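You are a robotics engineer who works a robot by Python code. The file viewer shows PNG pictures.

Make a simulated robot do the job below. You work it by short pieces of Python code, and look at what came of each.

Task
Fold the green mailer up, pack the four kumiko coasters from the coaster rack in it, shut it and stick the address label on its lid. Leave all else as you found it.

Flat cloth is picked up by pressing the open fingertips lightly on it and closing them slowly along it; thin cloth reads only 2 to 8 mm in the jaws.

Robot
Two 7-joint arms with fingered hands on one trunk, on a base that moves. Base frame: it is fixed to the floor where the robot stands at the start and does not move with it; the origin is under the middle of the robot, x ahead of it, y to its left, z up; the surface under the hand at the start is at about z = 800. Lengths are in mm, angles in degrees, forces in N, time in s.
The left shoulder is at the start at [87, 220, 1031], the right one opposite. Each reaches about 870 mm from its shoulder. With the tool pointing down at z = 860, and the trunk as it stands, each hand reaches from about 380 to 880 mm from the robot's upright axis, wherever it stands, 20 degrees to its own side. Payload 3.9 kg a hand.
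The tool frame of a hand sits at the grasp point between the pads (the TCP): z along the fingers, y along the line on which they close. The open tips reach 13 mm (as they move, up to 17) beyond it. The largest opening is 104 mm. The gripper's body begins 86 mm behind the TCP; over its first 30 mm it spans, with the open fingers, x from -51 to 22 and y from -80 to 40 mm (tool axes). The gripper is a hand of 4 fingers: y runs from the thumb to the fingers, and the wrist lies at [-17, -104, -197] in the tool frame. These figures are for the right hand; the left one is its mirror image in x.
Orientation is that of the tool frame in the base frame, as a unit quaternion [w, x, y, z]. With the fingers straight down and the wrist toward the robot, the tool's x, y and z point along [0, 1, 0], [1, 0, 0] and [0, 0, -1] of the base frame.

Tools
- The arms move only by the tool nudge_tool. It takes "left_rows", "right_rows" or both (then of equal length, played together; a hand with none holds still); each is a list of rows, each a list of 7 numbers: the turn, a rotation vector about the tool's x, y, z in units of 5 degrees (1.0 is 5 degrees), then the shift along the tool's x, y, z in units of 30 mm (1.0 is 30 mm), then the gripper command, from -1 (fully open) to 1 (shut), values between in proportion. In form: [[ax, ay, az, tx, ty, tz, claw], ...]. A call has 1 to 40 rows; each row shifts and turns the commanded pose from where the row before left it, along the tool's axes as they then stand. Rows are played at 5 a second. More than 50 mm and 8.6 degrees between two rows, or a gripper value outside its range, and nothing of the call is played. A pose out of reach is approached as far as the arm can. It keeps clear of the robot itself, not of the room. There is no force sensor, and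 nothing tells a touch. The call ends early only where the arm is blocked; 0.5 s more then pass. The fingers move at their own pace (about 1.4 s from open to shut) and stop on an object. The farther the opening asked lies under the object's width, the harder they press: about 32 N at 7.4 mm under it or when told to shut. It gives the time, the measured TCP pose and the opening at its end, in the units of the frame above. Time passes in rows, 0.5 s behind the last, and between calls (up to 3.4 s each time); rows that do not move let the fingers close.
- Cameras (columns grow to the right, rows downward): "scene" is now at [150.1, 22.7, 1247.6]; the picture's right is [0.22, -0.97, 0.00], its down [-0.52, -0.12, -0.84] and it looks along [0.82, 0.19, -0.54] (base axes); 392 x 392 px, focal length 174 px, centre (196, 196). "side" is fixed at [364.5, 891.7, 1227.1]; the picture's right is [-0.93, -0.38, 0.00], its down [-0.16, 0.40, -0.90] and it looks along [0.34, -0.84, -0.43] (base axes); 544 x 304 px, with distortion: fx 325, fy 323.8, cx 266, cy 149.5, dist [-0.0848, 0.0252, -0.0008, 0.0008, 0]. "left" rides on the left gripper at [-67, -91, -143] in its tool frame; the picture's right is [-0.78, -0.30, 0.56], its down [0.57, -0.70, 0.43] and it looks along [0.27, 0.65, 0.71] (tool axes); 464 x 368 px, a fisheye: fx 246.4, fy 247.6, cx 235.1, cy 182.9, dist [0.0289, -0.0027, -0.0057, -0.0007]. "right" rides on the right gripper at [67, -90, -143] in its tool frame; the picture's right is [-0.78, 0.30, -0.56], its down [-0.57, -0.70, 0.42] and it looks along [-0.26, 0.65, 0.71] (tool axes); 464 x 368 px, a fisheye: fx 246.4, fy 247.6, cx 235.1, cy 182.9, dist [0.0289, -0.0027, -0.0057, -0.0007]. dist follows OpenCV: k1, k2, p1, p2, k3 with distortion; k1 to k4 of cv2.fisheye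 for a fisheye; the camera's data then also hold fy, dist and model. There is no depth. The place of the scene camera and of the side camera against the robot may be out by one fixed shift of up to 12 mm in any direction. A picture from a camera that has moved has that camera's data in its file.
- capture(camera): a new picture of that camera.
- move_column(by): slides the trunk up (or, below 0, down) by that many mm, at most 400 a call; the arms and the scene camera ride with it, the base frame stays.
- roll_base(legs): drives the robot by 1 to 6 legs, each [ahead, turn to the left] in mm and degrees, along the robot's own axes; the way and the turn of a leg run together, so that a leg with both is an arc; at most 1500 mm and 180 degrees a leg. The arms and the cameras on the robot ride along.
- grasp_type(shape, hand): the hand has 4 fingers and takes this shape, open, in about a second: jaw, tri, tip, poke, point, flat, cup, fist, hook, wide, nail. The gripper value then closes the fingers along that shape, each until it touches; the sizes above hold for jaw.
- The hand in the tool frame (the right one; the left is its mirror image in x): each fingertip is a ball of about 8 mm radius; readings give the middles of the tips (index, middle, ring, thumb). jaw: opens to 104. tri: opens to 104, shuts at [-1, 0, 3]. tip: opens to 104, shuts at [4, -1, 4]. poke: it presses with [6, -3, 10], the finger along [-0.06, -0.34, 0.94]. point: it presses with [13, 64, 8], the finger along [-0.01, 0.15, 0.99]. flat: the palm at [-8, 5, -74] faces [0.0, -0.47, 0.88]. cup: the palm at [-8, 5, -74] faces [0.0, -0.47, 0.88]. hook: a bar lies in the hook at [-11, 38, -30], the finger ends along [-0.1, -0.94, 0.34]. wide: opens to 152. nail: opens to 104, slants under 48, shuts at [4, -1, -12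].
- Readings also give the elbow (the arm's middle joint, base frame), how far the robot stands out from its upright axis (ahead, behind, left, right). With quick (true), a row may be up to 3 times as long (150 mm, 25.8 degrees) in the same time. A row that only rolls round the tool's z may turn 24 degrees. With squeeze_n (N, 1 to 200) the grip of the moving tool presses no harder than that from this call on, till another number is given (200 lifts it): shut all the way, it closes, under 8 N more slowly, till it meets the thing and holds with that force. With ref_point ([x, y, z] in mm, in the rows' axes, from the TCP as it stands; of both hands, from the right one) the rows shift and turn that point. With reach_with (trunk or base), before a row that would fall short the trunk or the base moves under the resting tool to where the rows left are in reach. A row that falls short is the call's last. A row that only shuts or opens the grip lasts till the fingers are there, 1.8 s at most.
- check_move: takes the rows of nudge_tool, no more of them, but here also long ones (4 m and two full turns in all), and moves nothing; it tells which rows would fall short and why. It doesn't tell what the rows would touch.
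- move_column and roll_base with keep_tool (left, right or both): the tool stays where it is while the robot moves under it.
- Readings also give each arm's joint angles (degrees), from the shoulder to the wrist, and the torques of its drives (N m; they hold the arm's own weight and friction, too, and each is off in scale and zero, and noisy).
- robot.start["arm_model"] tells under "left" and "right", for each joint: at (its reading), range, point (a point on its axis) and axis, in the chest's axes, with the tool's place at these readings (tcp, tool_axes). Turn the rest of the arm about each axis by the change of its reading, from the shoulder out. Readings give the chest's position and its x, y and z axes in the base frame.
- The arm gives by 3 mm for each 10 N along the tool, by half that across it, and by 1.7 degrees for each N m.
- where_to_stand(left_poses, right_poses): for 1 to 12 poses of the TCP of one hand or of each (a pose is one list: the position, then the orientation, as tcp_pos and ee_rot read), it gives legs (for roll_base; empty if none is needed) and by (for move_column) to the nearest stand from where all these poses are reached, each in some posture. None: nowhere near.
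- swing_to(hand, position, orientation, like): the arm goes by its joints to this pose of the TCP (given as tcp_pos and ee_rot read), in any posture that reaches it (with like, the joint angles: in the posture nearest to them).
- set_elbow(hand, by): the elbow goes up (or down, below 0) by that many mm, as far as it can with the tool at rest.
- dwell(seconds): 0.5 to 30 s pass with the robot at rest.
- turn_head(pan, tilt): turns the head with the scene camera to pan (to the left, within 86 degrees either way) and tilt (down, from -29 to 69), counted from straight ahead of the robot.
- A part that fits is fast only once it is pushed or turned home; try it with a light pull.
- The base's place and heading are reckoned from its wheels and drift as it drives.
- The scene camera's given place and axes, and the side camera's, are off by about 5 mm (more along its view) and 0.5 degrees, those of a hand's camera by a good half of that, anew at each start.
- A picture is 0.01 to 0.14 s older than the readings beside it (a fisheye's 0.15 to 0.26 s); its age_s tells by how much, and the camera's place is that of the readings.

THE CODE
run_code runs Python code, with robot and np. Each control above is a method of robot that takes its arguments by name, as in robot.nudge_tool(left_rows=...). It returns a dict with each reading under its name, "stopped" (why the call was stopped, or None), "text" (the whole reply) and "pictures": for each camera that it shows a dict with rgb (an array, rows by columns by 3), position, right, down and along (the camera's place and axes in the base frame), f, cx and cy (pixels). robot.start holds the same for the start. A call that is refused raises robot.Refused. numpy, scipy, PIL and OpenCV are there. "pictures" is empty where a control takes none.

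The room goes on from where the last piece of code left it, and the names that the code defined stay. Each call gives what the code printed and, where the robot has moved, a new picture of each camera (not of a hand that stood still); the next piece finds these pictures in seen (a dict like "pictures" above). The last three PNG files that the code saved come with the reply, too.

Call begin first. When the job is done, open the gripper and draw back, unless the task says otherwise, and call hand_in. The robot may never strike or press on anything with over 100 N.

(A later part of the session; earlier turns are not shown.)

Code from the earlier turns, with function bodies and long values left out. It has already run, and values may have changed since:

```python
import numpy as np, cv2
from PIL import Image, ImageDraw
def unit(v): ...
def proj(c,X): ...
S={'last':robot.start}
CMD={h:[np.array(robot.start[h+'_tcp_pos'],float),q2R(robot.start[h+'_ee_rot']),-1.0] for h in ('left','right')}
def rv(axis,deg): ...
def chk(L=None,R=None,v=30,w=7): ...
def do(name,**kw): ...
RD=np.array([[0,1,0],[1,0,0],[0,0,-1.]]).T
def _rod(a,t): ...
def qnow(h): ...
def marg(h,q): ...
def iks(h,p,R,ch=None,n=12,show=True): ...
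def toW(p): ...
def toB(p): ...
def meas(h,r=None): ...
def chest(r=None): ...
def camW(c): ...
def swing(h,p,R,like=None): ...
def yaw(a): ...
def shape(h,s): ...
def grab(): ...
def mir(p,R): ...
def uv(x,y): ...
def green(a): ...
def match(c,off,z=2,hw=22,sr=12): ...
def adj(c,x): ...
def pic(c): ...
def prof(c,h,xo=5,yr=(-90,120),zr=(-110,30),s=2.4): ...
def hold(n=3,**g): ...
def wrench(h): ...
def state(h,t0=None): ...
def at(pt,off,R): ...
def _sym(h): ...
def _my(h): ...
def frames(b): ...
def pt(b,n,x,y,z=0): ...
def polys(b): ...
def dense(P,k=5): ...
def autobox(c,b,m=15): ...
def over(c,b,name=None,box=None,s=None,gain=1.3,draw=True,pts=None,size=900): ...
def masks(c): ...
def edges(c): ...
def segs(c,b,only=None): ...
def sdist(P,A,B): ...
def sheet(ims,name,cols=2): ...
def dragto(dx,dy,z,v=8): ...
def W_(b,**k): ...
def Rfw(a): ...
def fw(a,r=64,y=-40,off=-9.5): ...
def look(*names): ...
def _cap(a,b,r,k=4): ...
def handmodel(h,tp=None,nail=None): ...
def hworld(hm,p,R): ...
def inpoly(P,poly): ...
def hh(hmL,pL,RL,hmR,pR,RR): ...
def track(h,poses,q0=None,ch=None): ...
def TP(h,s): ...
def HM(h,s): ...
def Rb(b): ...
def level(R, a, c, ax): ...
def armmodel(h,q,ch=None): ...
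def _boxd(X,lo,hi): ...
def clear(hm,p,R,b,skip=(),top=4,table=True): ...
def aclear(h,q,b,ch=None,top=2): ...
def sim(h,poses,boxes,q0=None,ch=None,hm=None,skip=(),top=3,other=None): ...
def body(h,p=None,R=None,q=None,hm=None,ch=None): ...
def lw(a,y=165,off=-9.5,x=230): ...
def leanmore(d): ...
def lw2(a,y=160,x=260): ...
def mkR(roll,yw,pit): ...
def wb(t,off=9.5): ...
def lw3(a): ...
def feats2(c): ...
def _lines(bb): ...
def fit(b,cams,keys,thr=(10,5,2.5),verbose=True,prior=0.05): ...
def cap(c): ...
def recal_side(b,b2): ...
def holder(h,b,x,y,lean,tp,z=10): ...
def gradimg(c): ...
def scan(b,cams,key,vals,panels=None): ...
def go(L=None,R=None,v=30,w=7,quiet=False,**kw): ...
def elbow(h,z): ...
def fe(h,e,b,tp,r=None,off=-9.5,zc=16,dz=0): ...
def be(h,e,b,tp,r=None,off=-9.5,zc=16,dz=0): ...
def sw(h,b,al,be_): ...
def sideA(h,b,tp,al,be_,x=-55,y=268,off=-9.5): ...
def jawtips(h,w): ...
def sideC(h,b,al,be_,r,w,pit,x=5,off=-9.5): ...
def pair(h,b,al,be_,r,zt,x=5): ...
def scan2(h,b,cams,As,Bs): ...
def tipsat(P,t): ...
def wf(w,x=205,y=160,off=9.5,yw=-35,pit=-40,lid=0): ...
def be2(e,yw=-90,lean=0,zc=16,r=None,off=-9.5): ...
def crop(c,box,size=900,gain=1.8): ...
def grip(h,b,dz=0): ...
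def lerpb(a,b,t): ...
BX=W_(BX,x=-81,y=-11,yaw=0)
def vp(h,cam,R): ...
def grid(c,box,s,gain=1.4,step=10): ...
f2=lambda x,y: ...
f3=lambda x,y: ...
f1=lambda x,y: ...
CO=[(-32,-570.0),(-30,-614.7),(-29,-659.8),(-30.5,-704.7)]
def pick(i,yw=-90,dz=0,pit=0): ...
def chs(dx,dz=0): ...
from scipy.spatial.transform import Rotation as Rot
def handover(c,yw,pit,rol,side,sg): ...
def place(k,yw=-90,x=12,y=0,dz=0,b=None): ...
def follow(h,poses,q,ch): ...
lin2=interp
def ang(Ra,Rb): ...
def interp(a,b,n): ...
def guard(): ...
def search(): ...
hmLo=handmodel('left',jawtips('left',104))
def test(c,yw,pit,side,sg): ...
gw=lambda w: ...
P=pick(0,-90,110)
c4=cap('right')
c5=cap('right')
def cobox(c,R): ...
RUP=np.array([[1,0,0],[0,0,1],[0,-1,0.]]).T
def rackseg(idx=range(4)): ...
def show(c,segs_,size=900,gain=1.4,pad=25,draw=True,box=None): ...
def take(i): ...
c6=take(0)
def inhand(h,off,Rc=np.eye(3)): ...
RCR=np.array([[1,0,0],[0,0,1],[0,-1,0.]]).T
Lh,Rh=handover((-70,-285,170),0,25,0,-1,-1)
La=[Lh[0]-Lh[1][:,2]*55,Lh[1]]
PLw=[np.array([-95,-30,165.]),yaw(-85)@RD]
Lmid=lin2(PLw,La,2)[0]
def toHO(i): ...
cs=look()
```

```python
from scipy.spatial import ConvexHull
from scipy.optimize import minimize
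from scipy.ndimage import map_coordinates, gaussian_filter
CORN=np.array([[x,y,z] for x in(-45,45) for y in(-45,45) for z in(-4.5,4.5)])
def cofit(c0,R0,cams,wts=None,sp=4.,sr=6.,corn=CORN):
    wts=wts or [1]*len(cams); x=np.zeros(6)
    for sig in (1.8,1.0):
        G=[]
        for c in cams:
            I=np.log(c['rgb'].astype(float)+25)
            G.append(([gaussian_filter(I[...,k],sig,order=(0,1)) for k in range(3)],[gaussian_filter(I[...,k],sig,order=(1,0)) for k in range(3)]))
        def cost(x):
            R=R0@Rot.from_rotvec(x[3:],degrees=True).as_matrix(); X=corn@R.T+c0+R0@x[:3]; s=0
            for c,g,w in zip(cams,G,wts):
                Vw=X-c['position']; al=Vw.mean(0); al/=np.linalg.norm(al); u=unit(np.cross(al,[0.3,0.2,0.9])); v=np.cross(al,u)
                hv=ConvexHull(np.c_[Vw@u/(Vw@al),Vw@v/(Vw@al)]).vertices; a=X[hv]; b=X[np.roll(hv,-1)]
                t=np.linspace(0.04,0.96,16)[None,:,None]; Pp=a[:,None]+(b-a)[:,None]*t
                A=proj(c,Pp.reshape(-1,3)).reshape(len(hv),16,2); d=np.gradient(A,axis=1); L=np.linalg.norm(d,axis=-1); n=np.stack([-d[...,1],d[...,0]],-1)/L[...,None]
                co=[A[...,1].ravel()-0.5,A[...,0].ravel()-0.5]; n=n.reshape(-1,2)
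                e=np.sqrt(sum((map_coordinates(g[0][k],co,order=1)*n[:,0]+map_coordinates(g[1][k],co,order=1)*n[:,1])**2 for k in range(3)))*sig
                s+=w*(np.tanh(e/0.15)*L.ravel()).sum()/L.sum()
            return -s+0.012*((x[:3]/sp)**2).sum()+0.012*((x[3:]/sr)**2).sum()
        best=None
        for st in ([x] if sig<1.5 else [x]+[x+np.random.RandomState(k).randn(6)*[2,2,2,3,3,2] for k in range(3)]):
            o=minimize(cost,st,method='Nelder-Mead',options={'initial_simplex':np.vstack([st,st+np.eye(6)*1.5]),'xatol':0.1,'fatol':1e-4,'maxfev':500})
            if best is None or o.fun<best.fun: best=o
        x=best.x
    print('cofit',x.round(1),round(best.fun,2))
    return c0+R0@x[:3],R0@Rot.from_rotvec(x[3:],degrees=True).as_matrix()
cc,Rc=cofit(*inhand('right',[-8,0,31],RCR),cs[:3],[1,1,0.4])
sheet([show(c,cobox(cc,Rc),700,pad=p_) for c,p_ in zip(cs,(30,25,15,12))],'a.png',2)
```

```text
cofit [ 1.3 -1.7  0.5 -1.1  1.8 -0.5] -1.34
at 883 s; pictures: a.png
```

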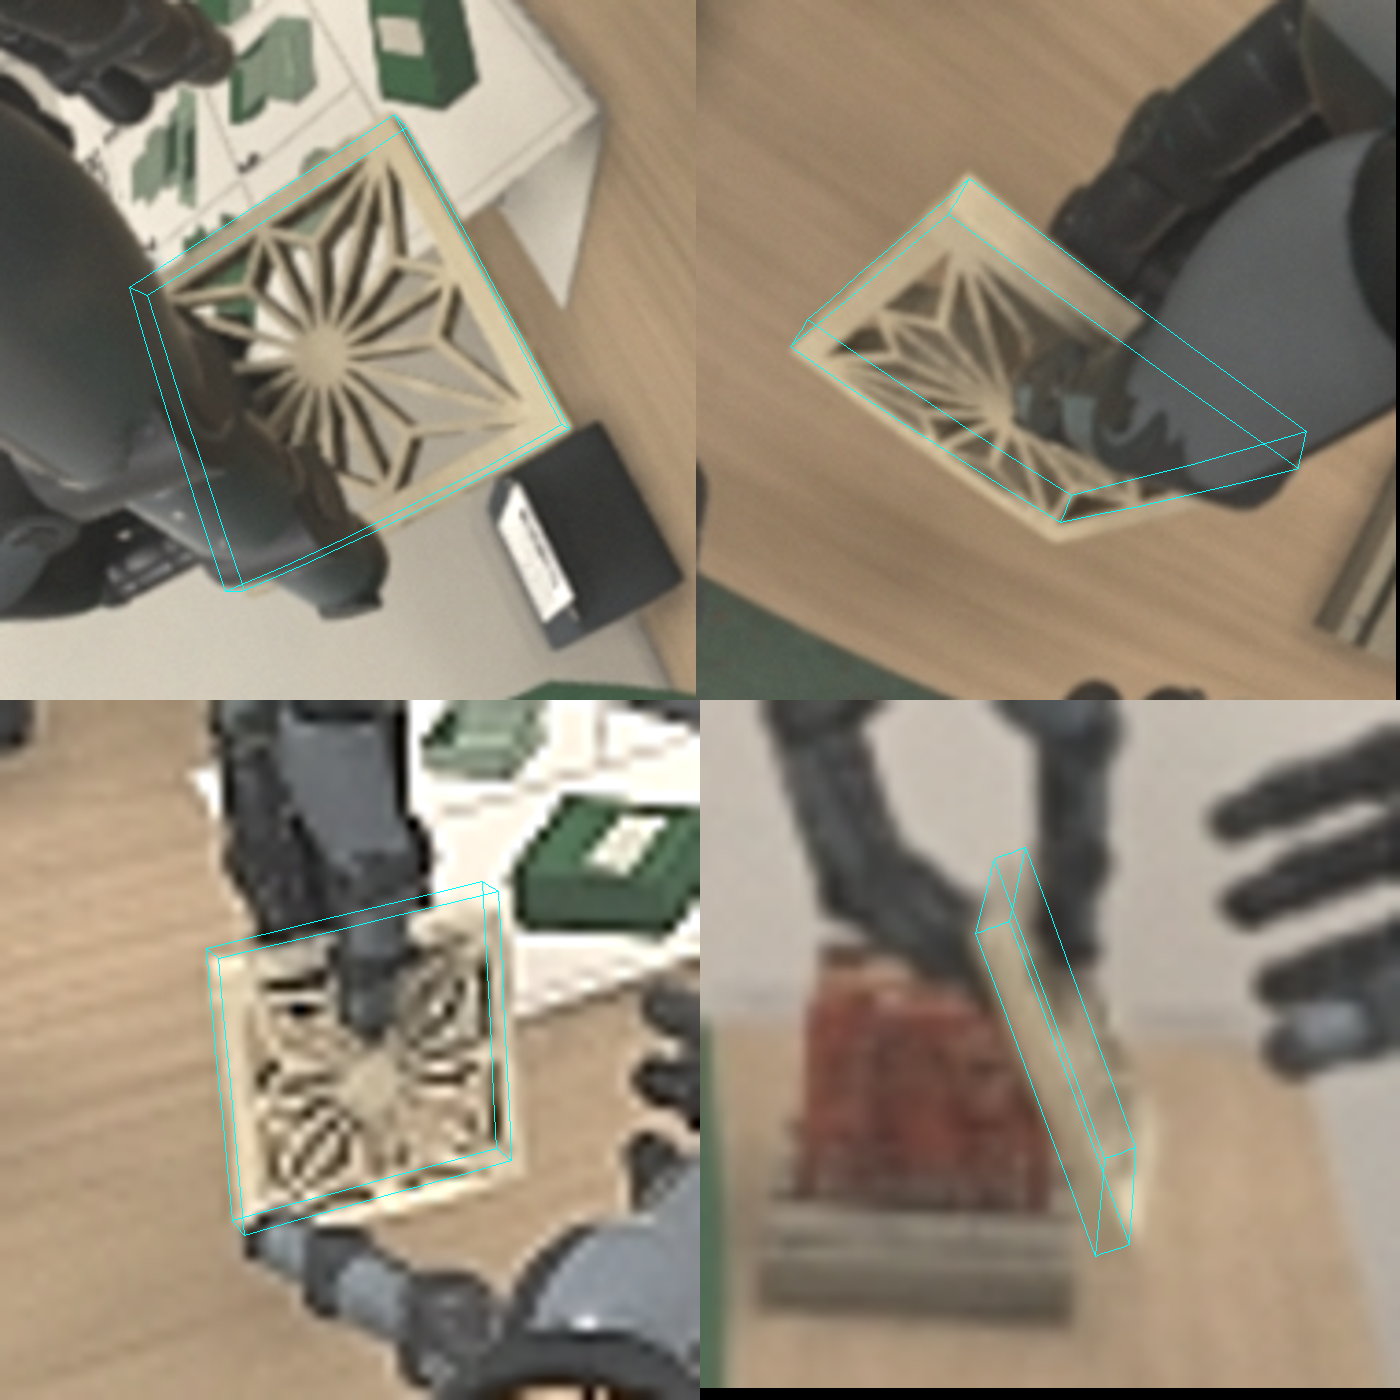

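```python
from scipy.optimize import least_squares
def showx(c,segs_,size,pad):
    A=np.vstack([proj(c,np.array(s)) for s in segs_]); H,Wd=c['rgb'].shape[:2]
    lo=A.min(0)-pad; hi=A.max(0)+pad; m=(lo+hi)/2; d=(hi-lo).max()/2
    x0,y0,x1,y1=(int(max(0,m[0]-d)),int(max(0,m[1]-d)),int(min(Wd,m[0]+d)),int(min(H,m[1]+d)))
    return np.array([x0,y0]),size/max(x1-x0,y1-y0)
def cpnp(c0,R0,obs,size=700,pads=(30,25,15,12)):
    O=[]
    for k,px in obs:
        o,s=showx(cs[k],cobox(c0,R0),size,pads[k]); px=o+np.array(px)/s
        X=CORN@R0.T+c0; A=proj(cs[k],X); hv=ConvexHull(A).vertices; j=hv[np.linalg.norm(A[hv]-px,axis=1).argmin()]; O.append((k,j,px))
    def f(x):
        R=R0@Rot.from_rotvec(x[3:],degrees=True).as_matrix(); X=CORN@R.T+c0+R0@x[:3]
        return np.r_[np.concatenate([proj(cs[k],X[j:j+1])[0]-px for k,j,px in O]),x[:3]/5,x[3:]/6]
    x=least_squares(f,np.zeros(6)).x; print('pnp',x.round(1),[j for k,j,p in O],f(x)[:-6].round(1))
    return c0+R0@x[:3],R0@Rot.from_rotvec(x[3:],degrees=True).as_matrix()
cc2,Rc2=cpnp(cc,Rc,[(1,(272,172)),(1,(94,347)),(1,(361,544)),(0,(396,113)),(0,(571,428)),(3,(450,1240-700))][:5])
p,R=meas('right'); print('in hand',(R.T@(cc2-p)).round(1),Rot.from_matrix((R@RCR).T@Rc2).as_rotvec(degrees=True).round(1))
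sheet([show(c,cobox(cc2,Rc2),700,pad=p_) for c,p_ in zip(cs,(30,25,15,12))],'a.png',2)
```

```text
pnp [0.6 0.5 1.6 1.1 3.  0.2] [np.int32(4), np.int32(7), np.int32(3), np.int32(3), np.int32(6)] [ 0.3  0.3 -0.5 -0.2 -1.1 -2.2 -2.  -1.2  0.4 -0.1]
in hand [-6.1 -2.  29.8] [-0.   4.7 -0.3]
at 883 s; pictures: a.png
```

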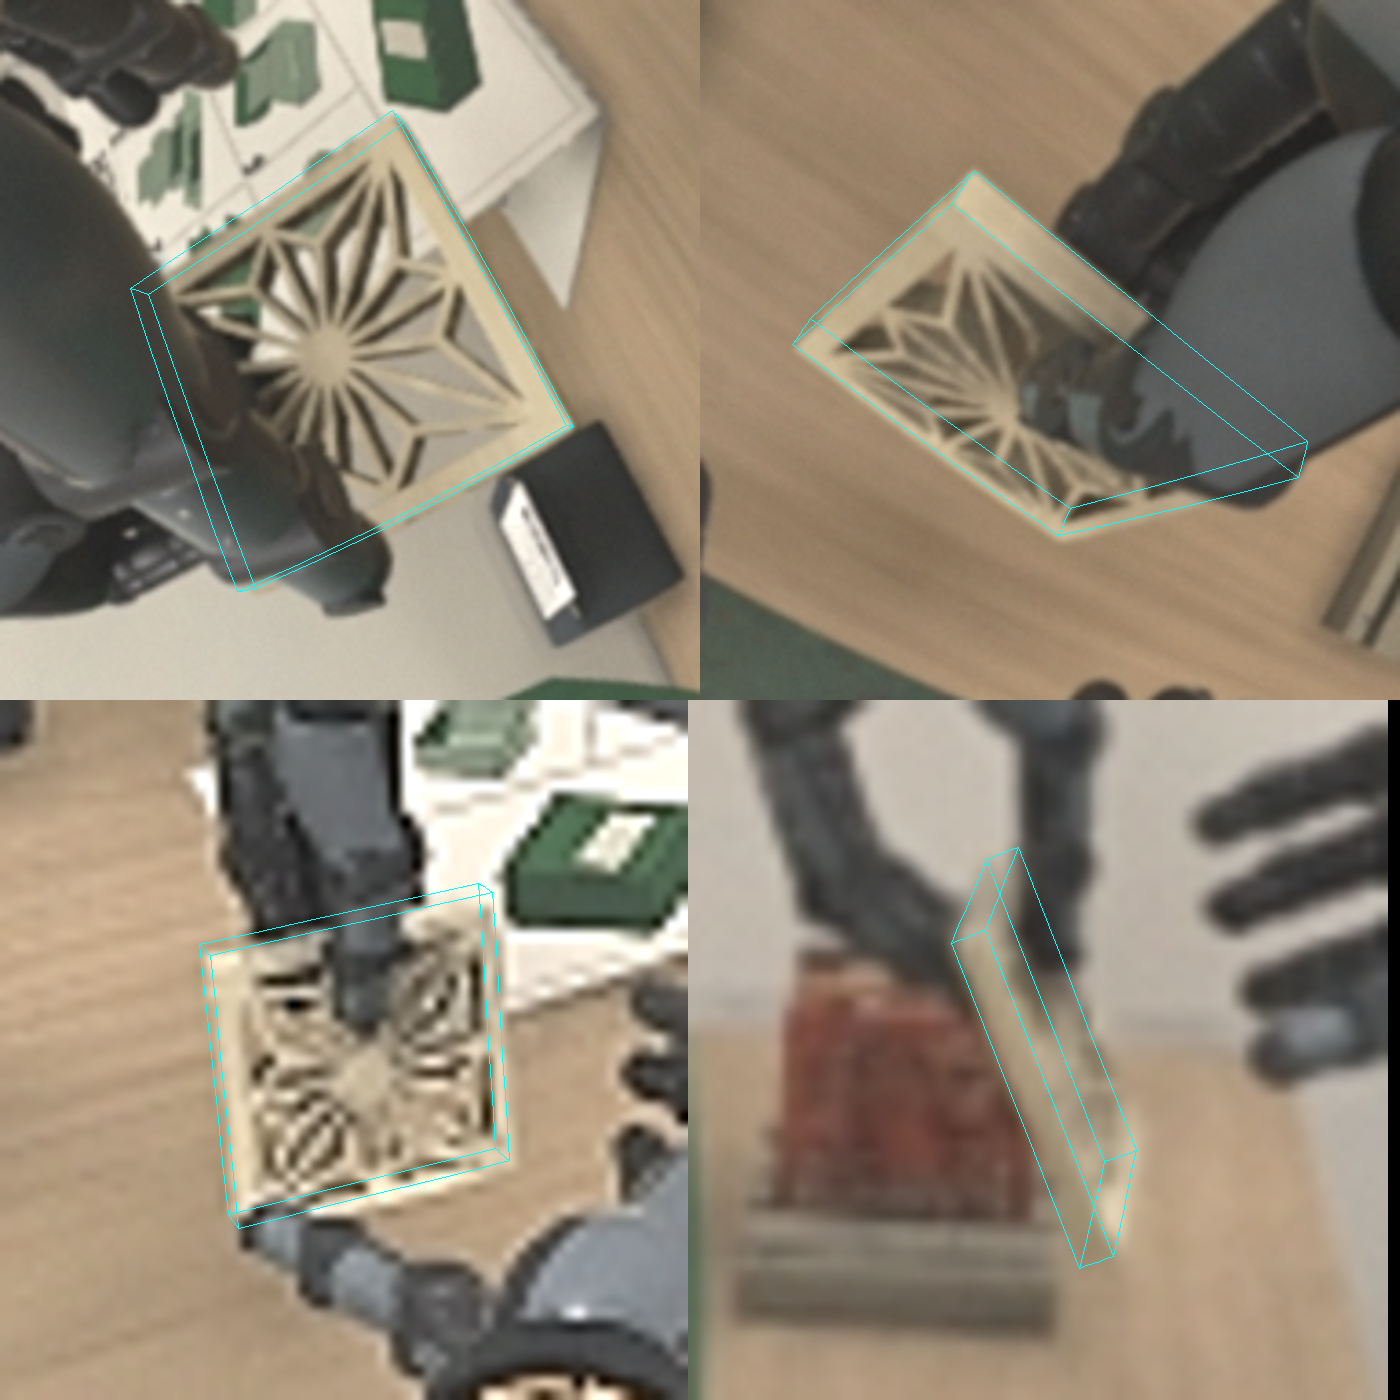

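```python
OFFL=np.array([5,0,3.0])
def lgrasp(cc,Rc,back=0):
    zL=-Rc[:,2]; xL=-Rc[:,1]; RL=np.column_stack([xL,np.cross(zL,xL),zL])
    return [at(cc,OFFL,RL)-zL*back,RL]
go(L=[lgrasp(cc2,Rc2,25)+[-1],lgrasp(cc2,Rc2,0)+[-1]],v=8)
csa=look()
hold(5,left=gw(70),squeeze_n=10)
cs=look()
p,R=meas('left'); print('coaster in left',(R.T@(cc2-p)).round(1))
sheet([show(c,cobox(cc2,Rc2),600,pad=p_,draw=False) for c,p_ in zip(csa[:2]+csa[3:]+cs[:2]+cs[3:],(30,25,12)*2)],'a.png',3)
```

```text
left p [ -77.6 -283.5  170.4] err [-0.9 -0.4  0.5] rot 0.3 w 102.8 q [58, 5, -86, 92, -16, -56, 11]
left w 88.7 [[-12.0, 50.1, 4.7], [10.5, 50.5, 4.6], [34.2, 49.0, 1.6], [-0.2, -51.4, 3.0]]
coaster in left [ 5.  -0.2  3.9]
at 887 s; pictures: scene, left, side, a.png
```

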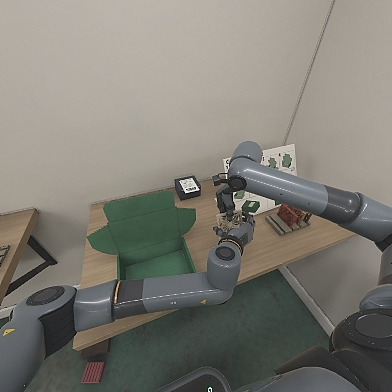

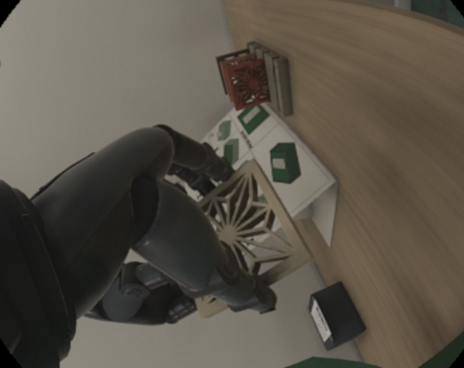

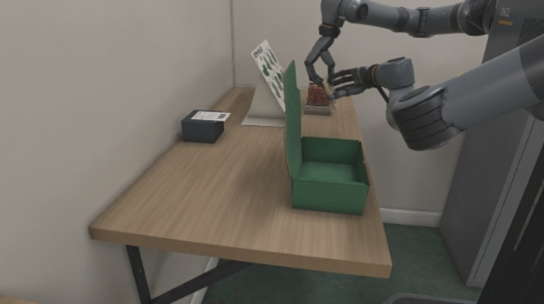

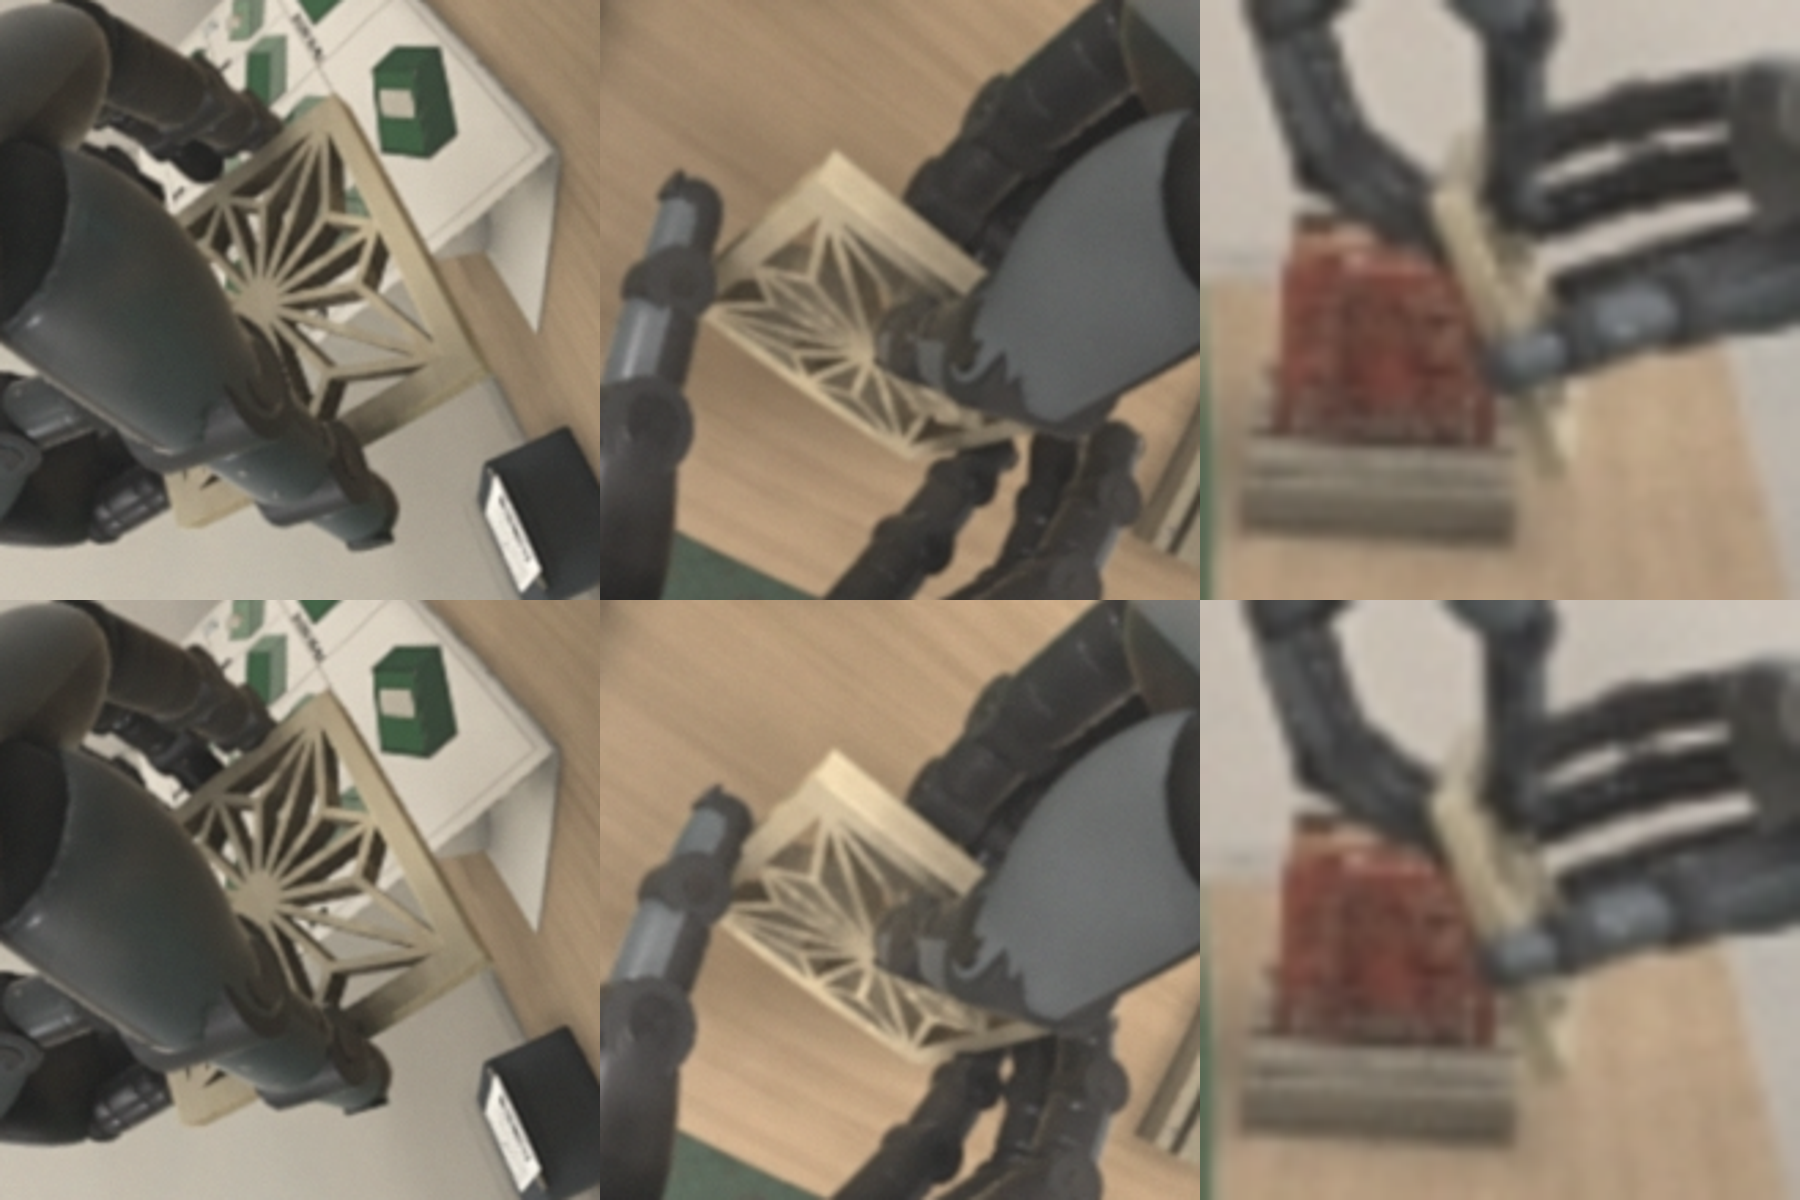

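```python
def letgo():
    hold(3,right=gw(26))
    p,R,g=CMD['right']
    go(R=[[p-R[:,2]*20,R,g],[p-R[:,2]*50+[10,-15,0],R,g]],v=12)
    print(S['last']['left_gripper_width'],S['last']['left_fingertips'])
letgo()
cs=look()
RCL=np.array([[0,-1,0],[-1,0,0],[0,0,-1.]]).T
p,R=meas('left'); print((R.T@Rc2).round(2))
RCL=R.T@Rc2; RCL=np.round(RCL)
sheet([show(c,cobox(*inhand('left',OFFL,RCL)),700,pad=p_) for c,p_ in zip(cs,(30,25,15,12))],'a.png',2)
```

```text
right w 23.5 [[8.5, 20.8, 4.0], [-10.9, 20.5, 4.0], [-30.9, 20.0, 0.3], [-0.1, -22.3, 3.4]]
right p [ -25.8 -291.   245.3] err [-0.   1.   1.9] rot 0.4 w 23.5 q [38, 74, -26, 116, 78, -95, 43]
89.3 [[-12.3, 51.3, 4.6], [10.5, 50.5, 4.6], [34.1, 49.7, 0.7], [-0.1, -52.7, 3.1]]
[[-0. -1.  0.]
 [-1.  0.  0.]
 [-0. -0. -1.]]
at 891 s; pictures: scene, right, side, a.png
```

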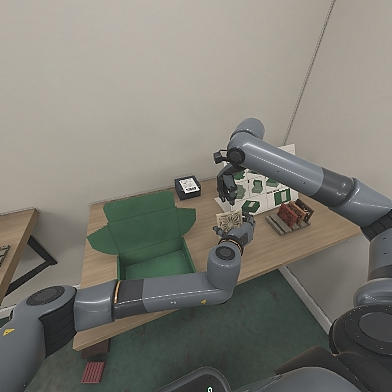

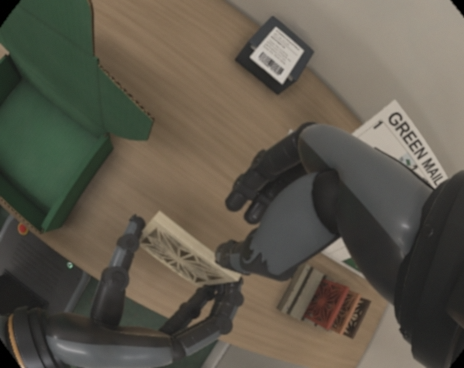

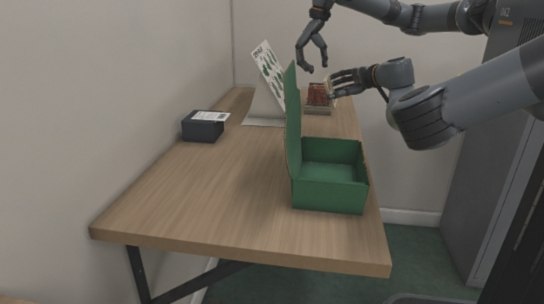

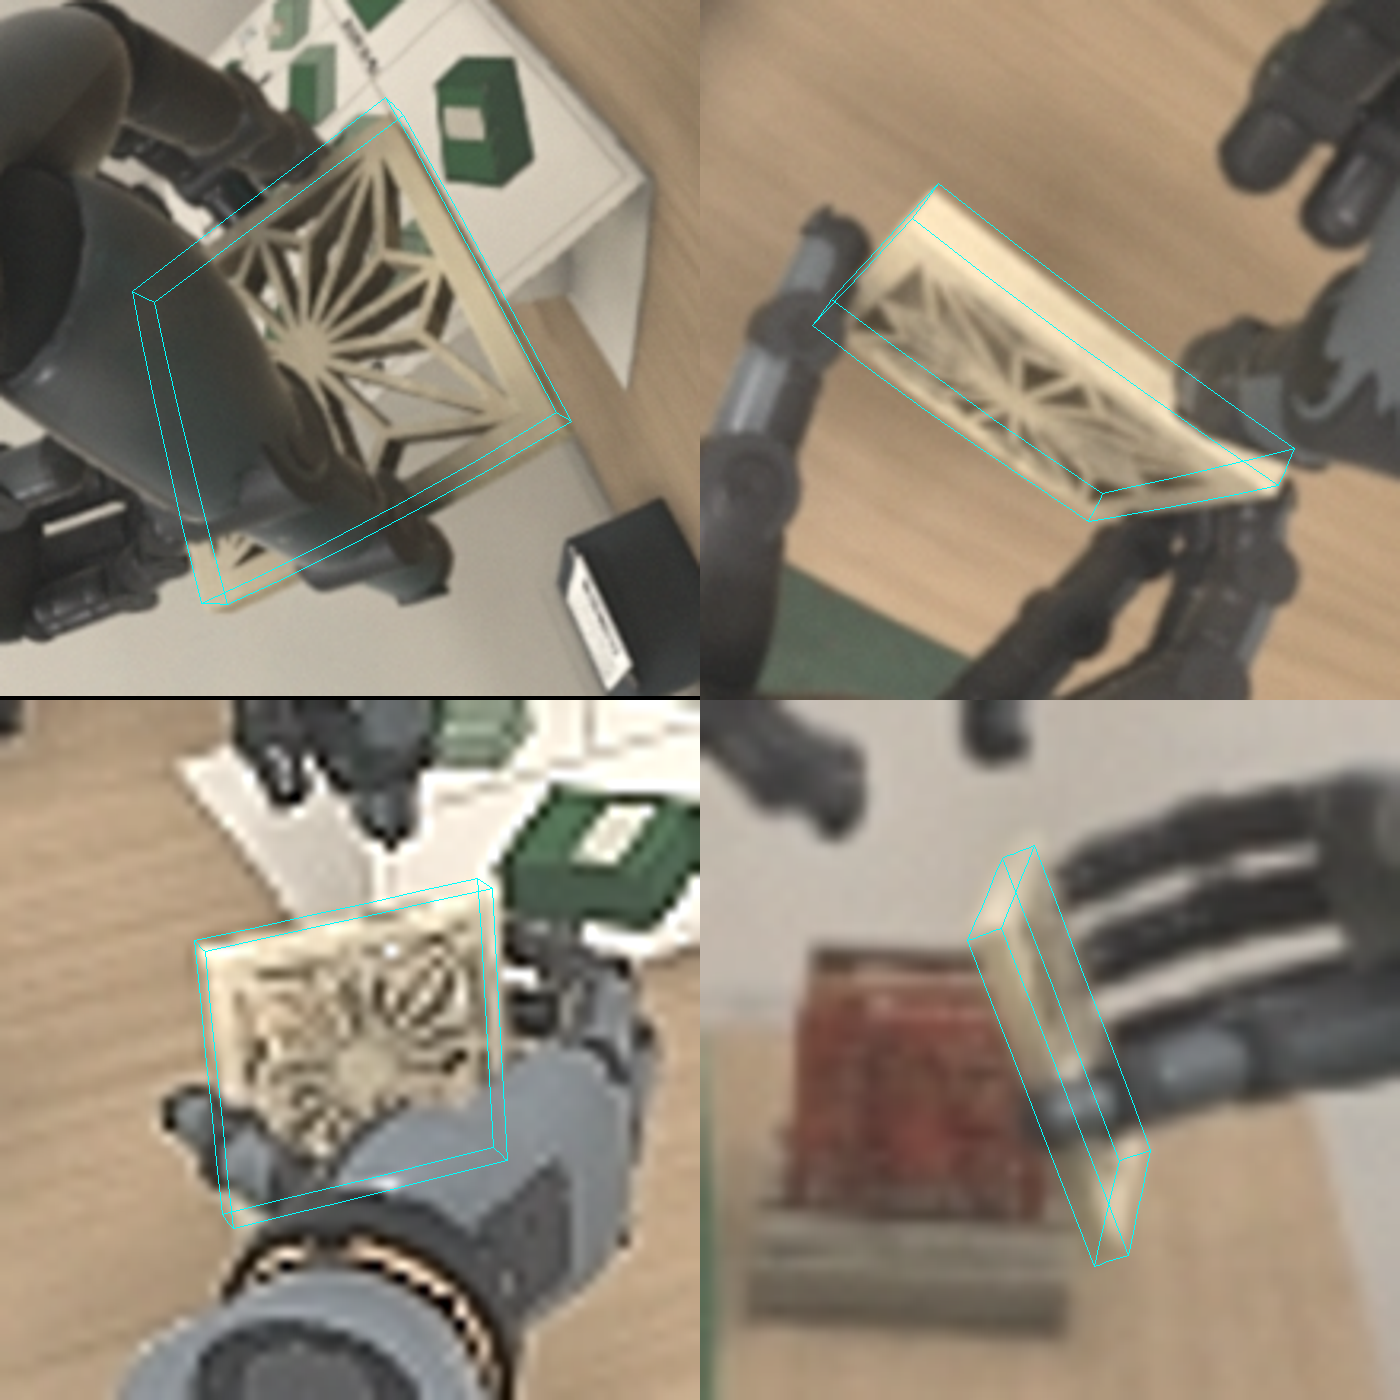

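```python
def place(zc,x=8,y=0,yw=-90):
    R=Rb(BX)@yaw(yw)@RD; c=pt(BX,'floor',x,y,0); c[2]=zc
    return [at(c,OFFL,R),R]
gL=gw(70)
def carry():
    p,R,g=CMD['left']
    go(L=[[p-R[:,2]*45,R,g],[PLw[0],PLw[1],g],place(115)+[g]],v=16,w=5)
    print(S['last']['left_gripper_width'],S['last']['left_fingertips'])
carry()
cs=look()
sheet([over(c,BX,gain=1.5,size=700,pts=CORN@inhand('left',OFFL,RCL)[1].T+inhand('left',OFFL,RCL)[0]) for c in cs],'a.png',2)
sim('left',[place(z) for z in (115,80,45,13)],BX,hm=handmodel('left'))
```

```text
left p [-77.1 -13.4 116.4] err [ 0.9 -2.4 -1.6] rot 0.2 w 89.6 q [46, 45, -54, 116, 77, -64, -22]
89.6 [[-10.5, 51.0, 5.4], [11.4, 50.9, 4.8], [34.0, 49.8, 0.6], [-1.0, -52.4, 2.4]]
  [47, 46, -55, 116, 78, -62, -22] m27  [('wr-T', 30), ('wr-lid', 58)] [('t2-lid', 39), ('f2-lid', 40), ('wrist-T', 41)] 
  [46, 45, -59, 114, 76, -59, -24] m30  [('wr-T', 24), ('wr-lid', 33)] [('t2-B', 35), ('t2-lid', 35), ('f2-lid', 36)] 
  [44, 43, -61, 110, 74, -56, -26] m33  [('wr-lid', 20), ('wr-T', 20)] [('wrist-T', 31), ('wrist-lid', 31), ('wrist-WL', 32)] 
  [42, 41, -63, 107, 72, -54, -29] m37  [('wr-WL', 15), ('wr-lid', 16)] [('t1-floor', 1), ('t0-floor', 1), ('t3-floor', 2)]
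at 897 s; pictures: scene, left, side, a.png
```

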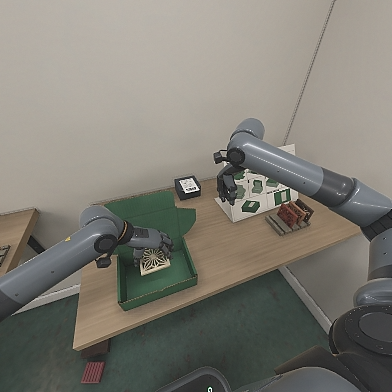

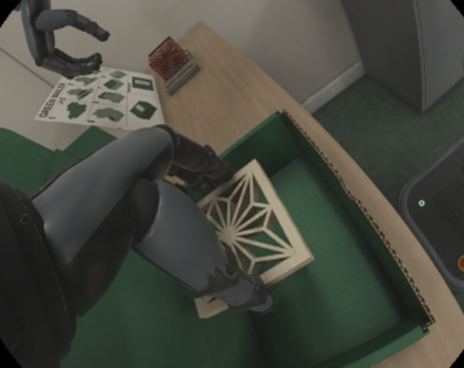

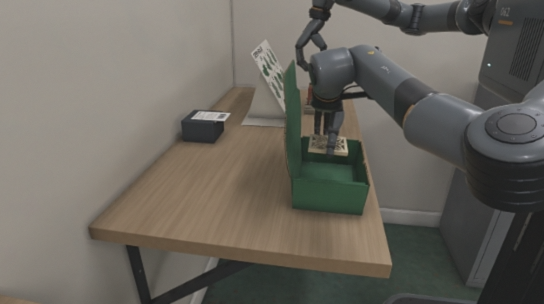

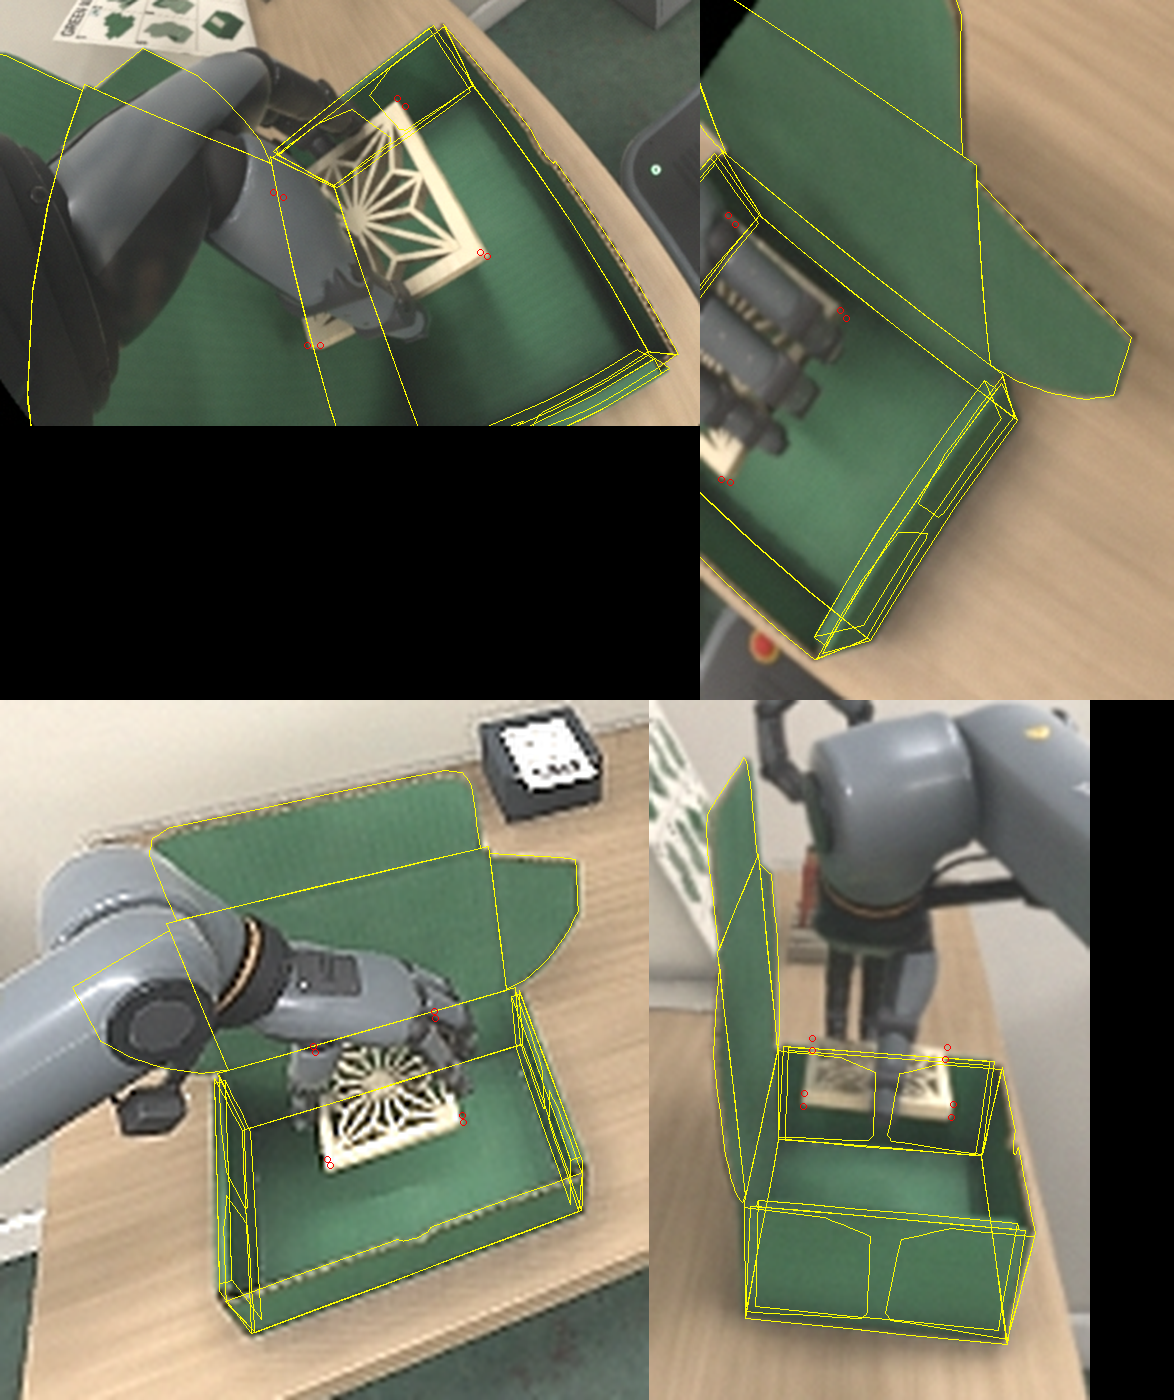

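```python
def lay(zc,y=0):
    go(L=[place(zc+25,5,y)+[gL]],v=16,quiet=True)
    t0=state('left')
    go(L=[place(zc,5,y)+[gL]],v=5,quiet=True); state('left',t0)
    hold(2,left=gw(92)); hold(2,left=-1)
    go(L=[place(zc+20,5,y)+[-1]],v=8,quiet=True)
    go(L=[place(115,0,y)+[-1],PLw+[-1]],v=20)
lay(12.5)
cs=look()
C1=pt(BX,'floor',5,0,1.25+4.5)
sheet([show(c,cobox(C1,Rb(BX)),700,pad=p_) for c,p_ in zip([cs[0],cs[2]],(40,25))],'a.png',2)
```

```text
left cmd [-81.  -11.   40.5] err [ 1.5  0.9 -0.4] tipz [34.1 36.2 39.  35. ] 
left cmd [-81.  -11.   15.5] err [ 0.4 -1.6  6.6] tipz [18.4 19.9 23.2 17.8] F [ -2.3   2.6 -10.1]
left w 94.4 [[-12.0, 52.9, 4.1], [10.7, 62.7, 3.3], [34.6, 53.1, 1.0], [0.0, -53.6, 3.3]]
left w 95.7 [[-12.1, 58.3, 2.9], [11.7, 60.0, 4.3], [35.0, 59.0, 0.9], [-0.8, -59.7, 1.3]]
left p [-94.  -29.8 163.6] err [ 1.   0.2 -1.4] rot 0.3 w 95.6 q [48, 44, -52, 122, 74, -67, -9]
at 914 s; pictures: scene, left, side, a.png
```

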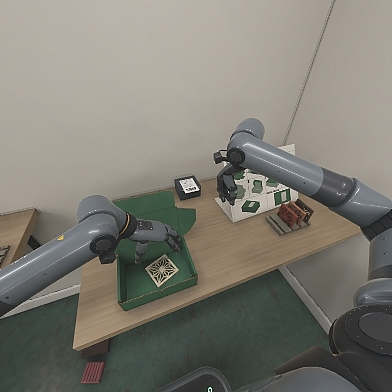

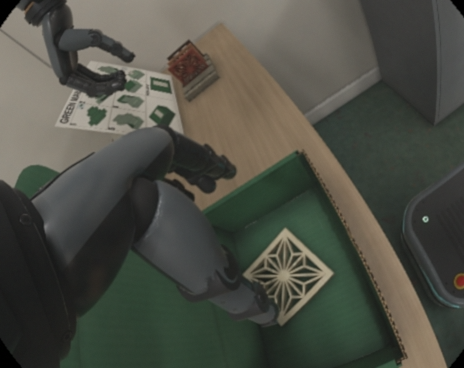

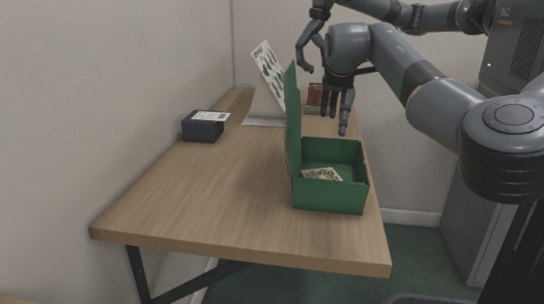

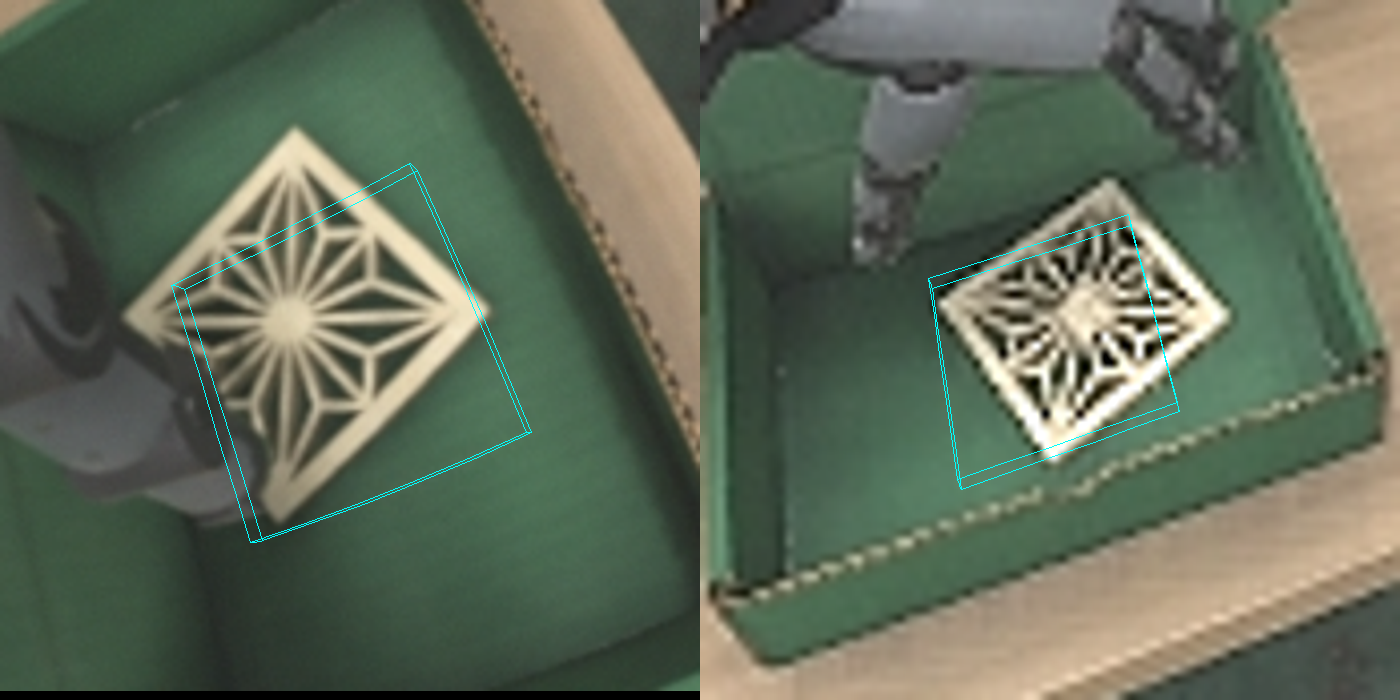

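```python
cc,Rc=cofit(pt(BX,'floor',14,-18,5.75),Rb(BX)@yaw(22),[cs[0],cs[2]],[1,0.5],sp=10,sr=8)
print(cc,Rot.from_matrix(Rc).as_rotvec(degrees=True))
sheet([over(c,BX,gain=1.6,size=800,pts=CORN@Rc.T+cc) for c in cs],'a.png',2)
p,R=place(12.5+6.6,5,0)
print(clear(handmodel('left',jawtips('left',88)),p,R,BX,top=8))
```

```text
cofit [ 0.8 -0.   0.2  0.8 -0.1  0.2] -1.36
[-66.22175436 -28.71139974   7.24168646] [ 0.81705361  0.02252932 22.20630406]
[('t0-floor', 8), ('t1-floor', 8), ('t3-floor', 9), ('t0-table', 10), ('t1-table', 10), ('t2-floor', 11), ('t3-table', 12), ('t2-table', 14)]
at 914 s; pictures: a.png
```

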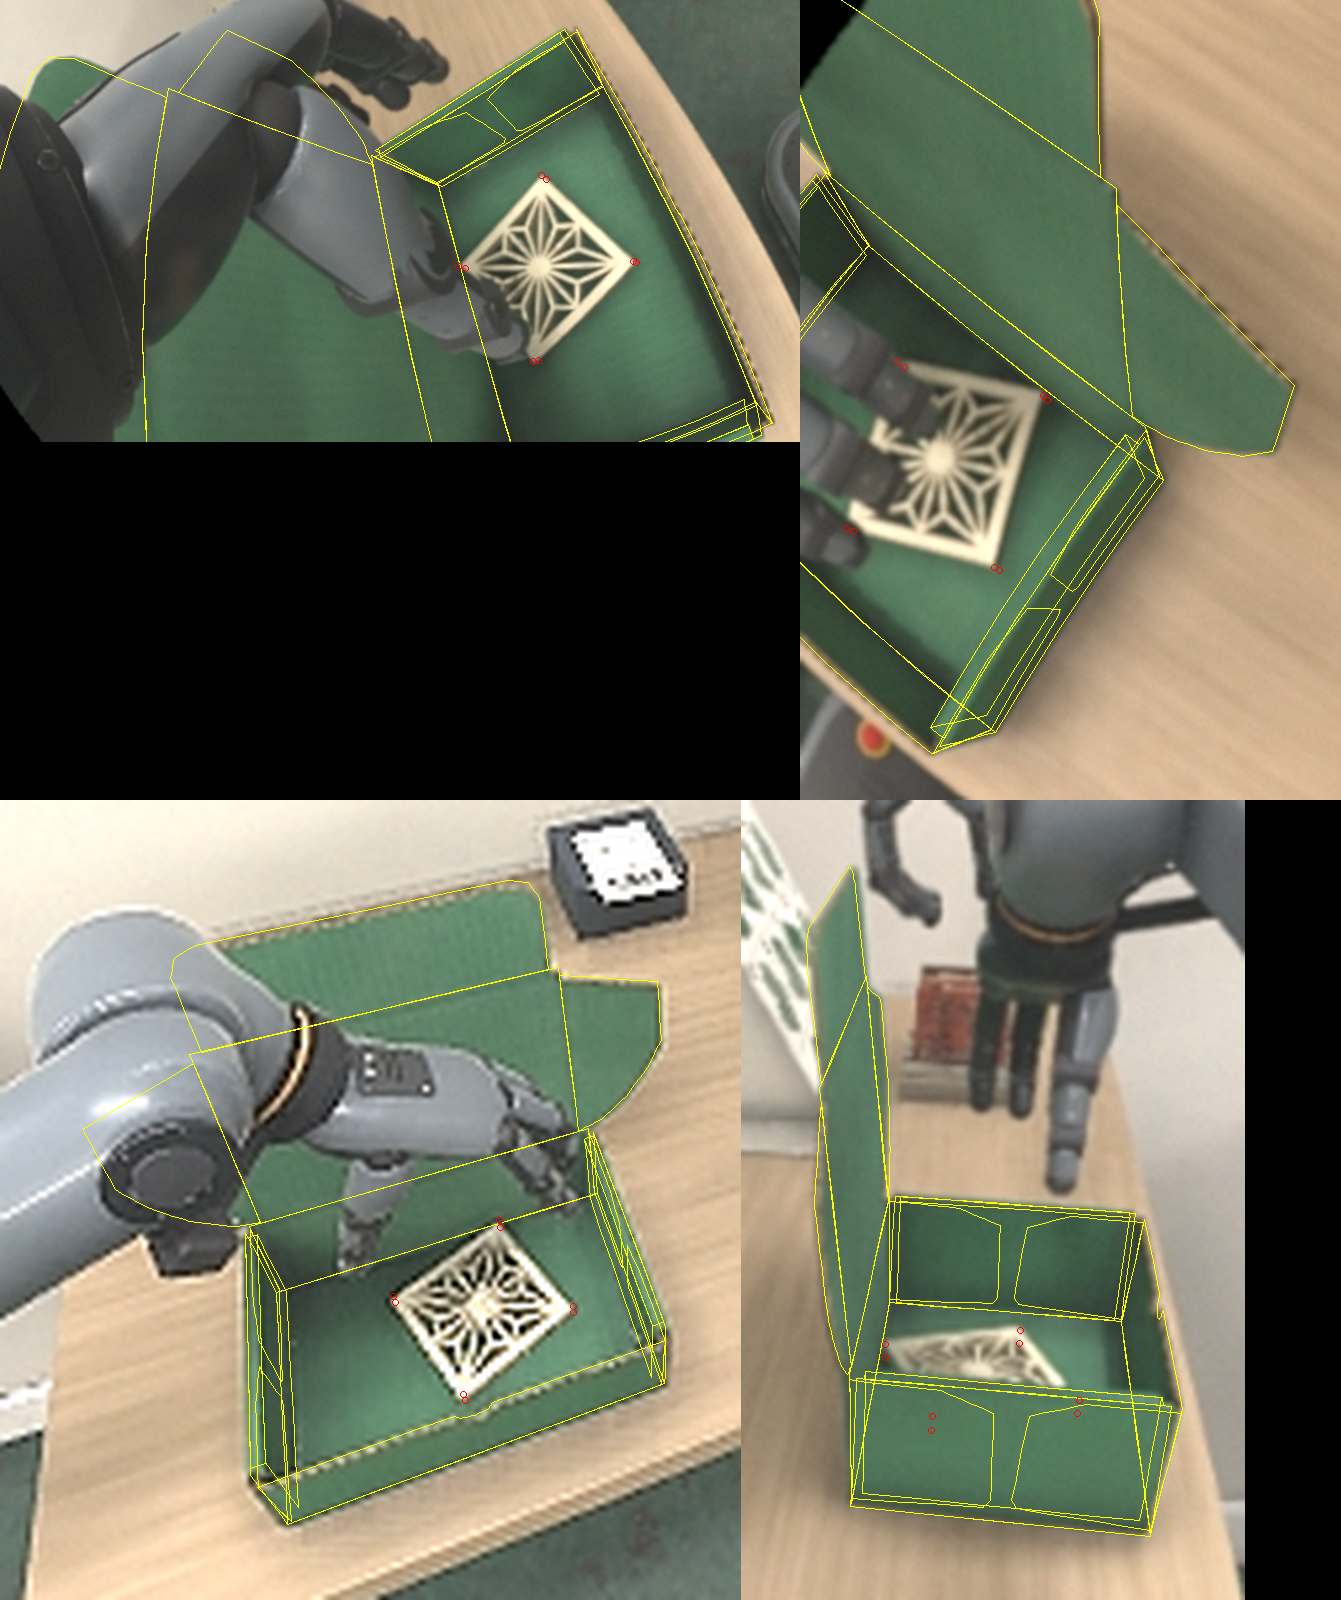

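```python
def lp(x,y,zt,yw):
    R=Rb(BX)@yaw(yw)@RD; c=pt(BX,'floor',x,y,0); c[2]=zt
    return [at(c,[5,0,4.0],R),R]
x0,y0=cc[0]-BX['x'],cc[1]-BX['y']
sim('left',[lp(x0,y0,z,-68) for z in (100,50,11)],BX,hm=hmLo)
go(L=[lp(x0,y0,100,-68)+[-1],lp(x0,y0,26,-68)+[-1]],v=18)
t0=state('left'); ca=cap('left')
go(L=[lp(x0,y0,11.5,-68)+[-1]],v=4); state('left',t0)
cb=cap('left')
sheet([show(c,cobox(cc,Rc),800,pad=30) for c in (ca,cb)],'a.png',2)
```

```text
[43, 43, -59, 119, 54, -60, 8] m25  [('wr-T', 60), ('wr-lid', 75)] [('t2-lid', 10), ('f2-lid', 10), ('t2-B', 19)] 
  [40, 41, -62, 114, 50, -55, 6] m29  [('wr-T', 53), ('wr-lid', 54)] [('f2-B', 4), ('f2-lid', 5), ('t2-B', 5)] 
  [38, 39, -64, 110, 47, -51, 4] m34  [('wr-lid', 48), ('wr-WL', 50)] [('t0-floor', 0), ('t1-floor', 0), ('t3-floor', 2)] 
left p [-71.3 -32.5  30.4] err [-0.5 -1.9  0.4] rot 0.3 w 95.6 q [37, 38, -62, 111, 48, -54, 3]
left cmd [-70.9 -30.6  30. ] err [-0.5 -1.9  0.4] tipz [27.6 26.6 29.5 29. ] 
left p [-70.1 -31.7  15.7] err [ 0.7 -1.1  0.2] rot 0.2 w 95.6 q [36, 38, -63, 110, 47, -52, 3]
left cmd [-70.9 -30.6  15.5] err [ 0.7 -1.1  0.2] tipz [12.8 11.8 14.8 14.4] F [ 1.5 -0.3  0.6]
at 921 s; pictures: scene, left, side, a.png
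```

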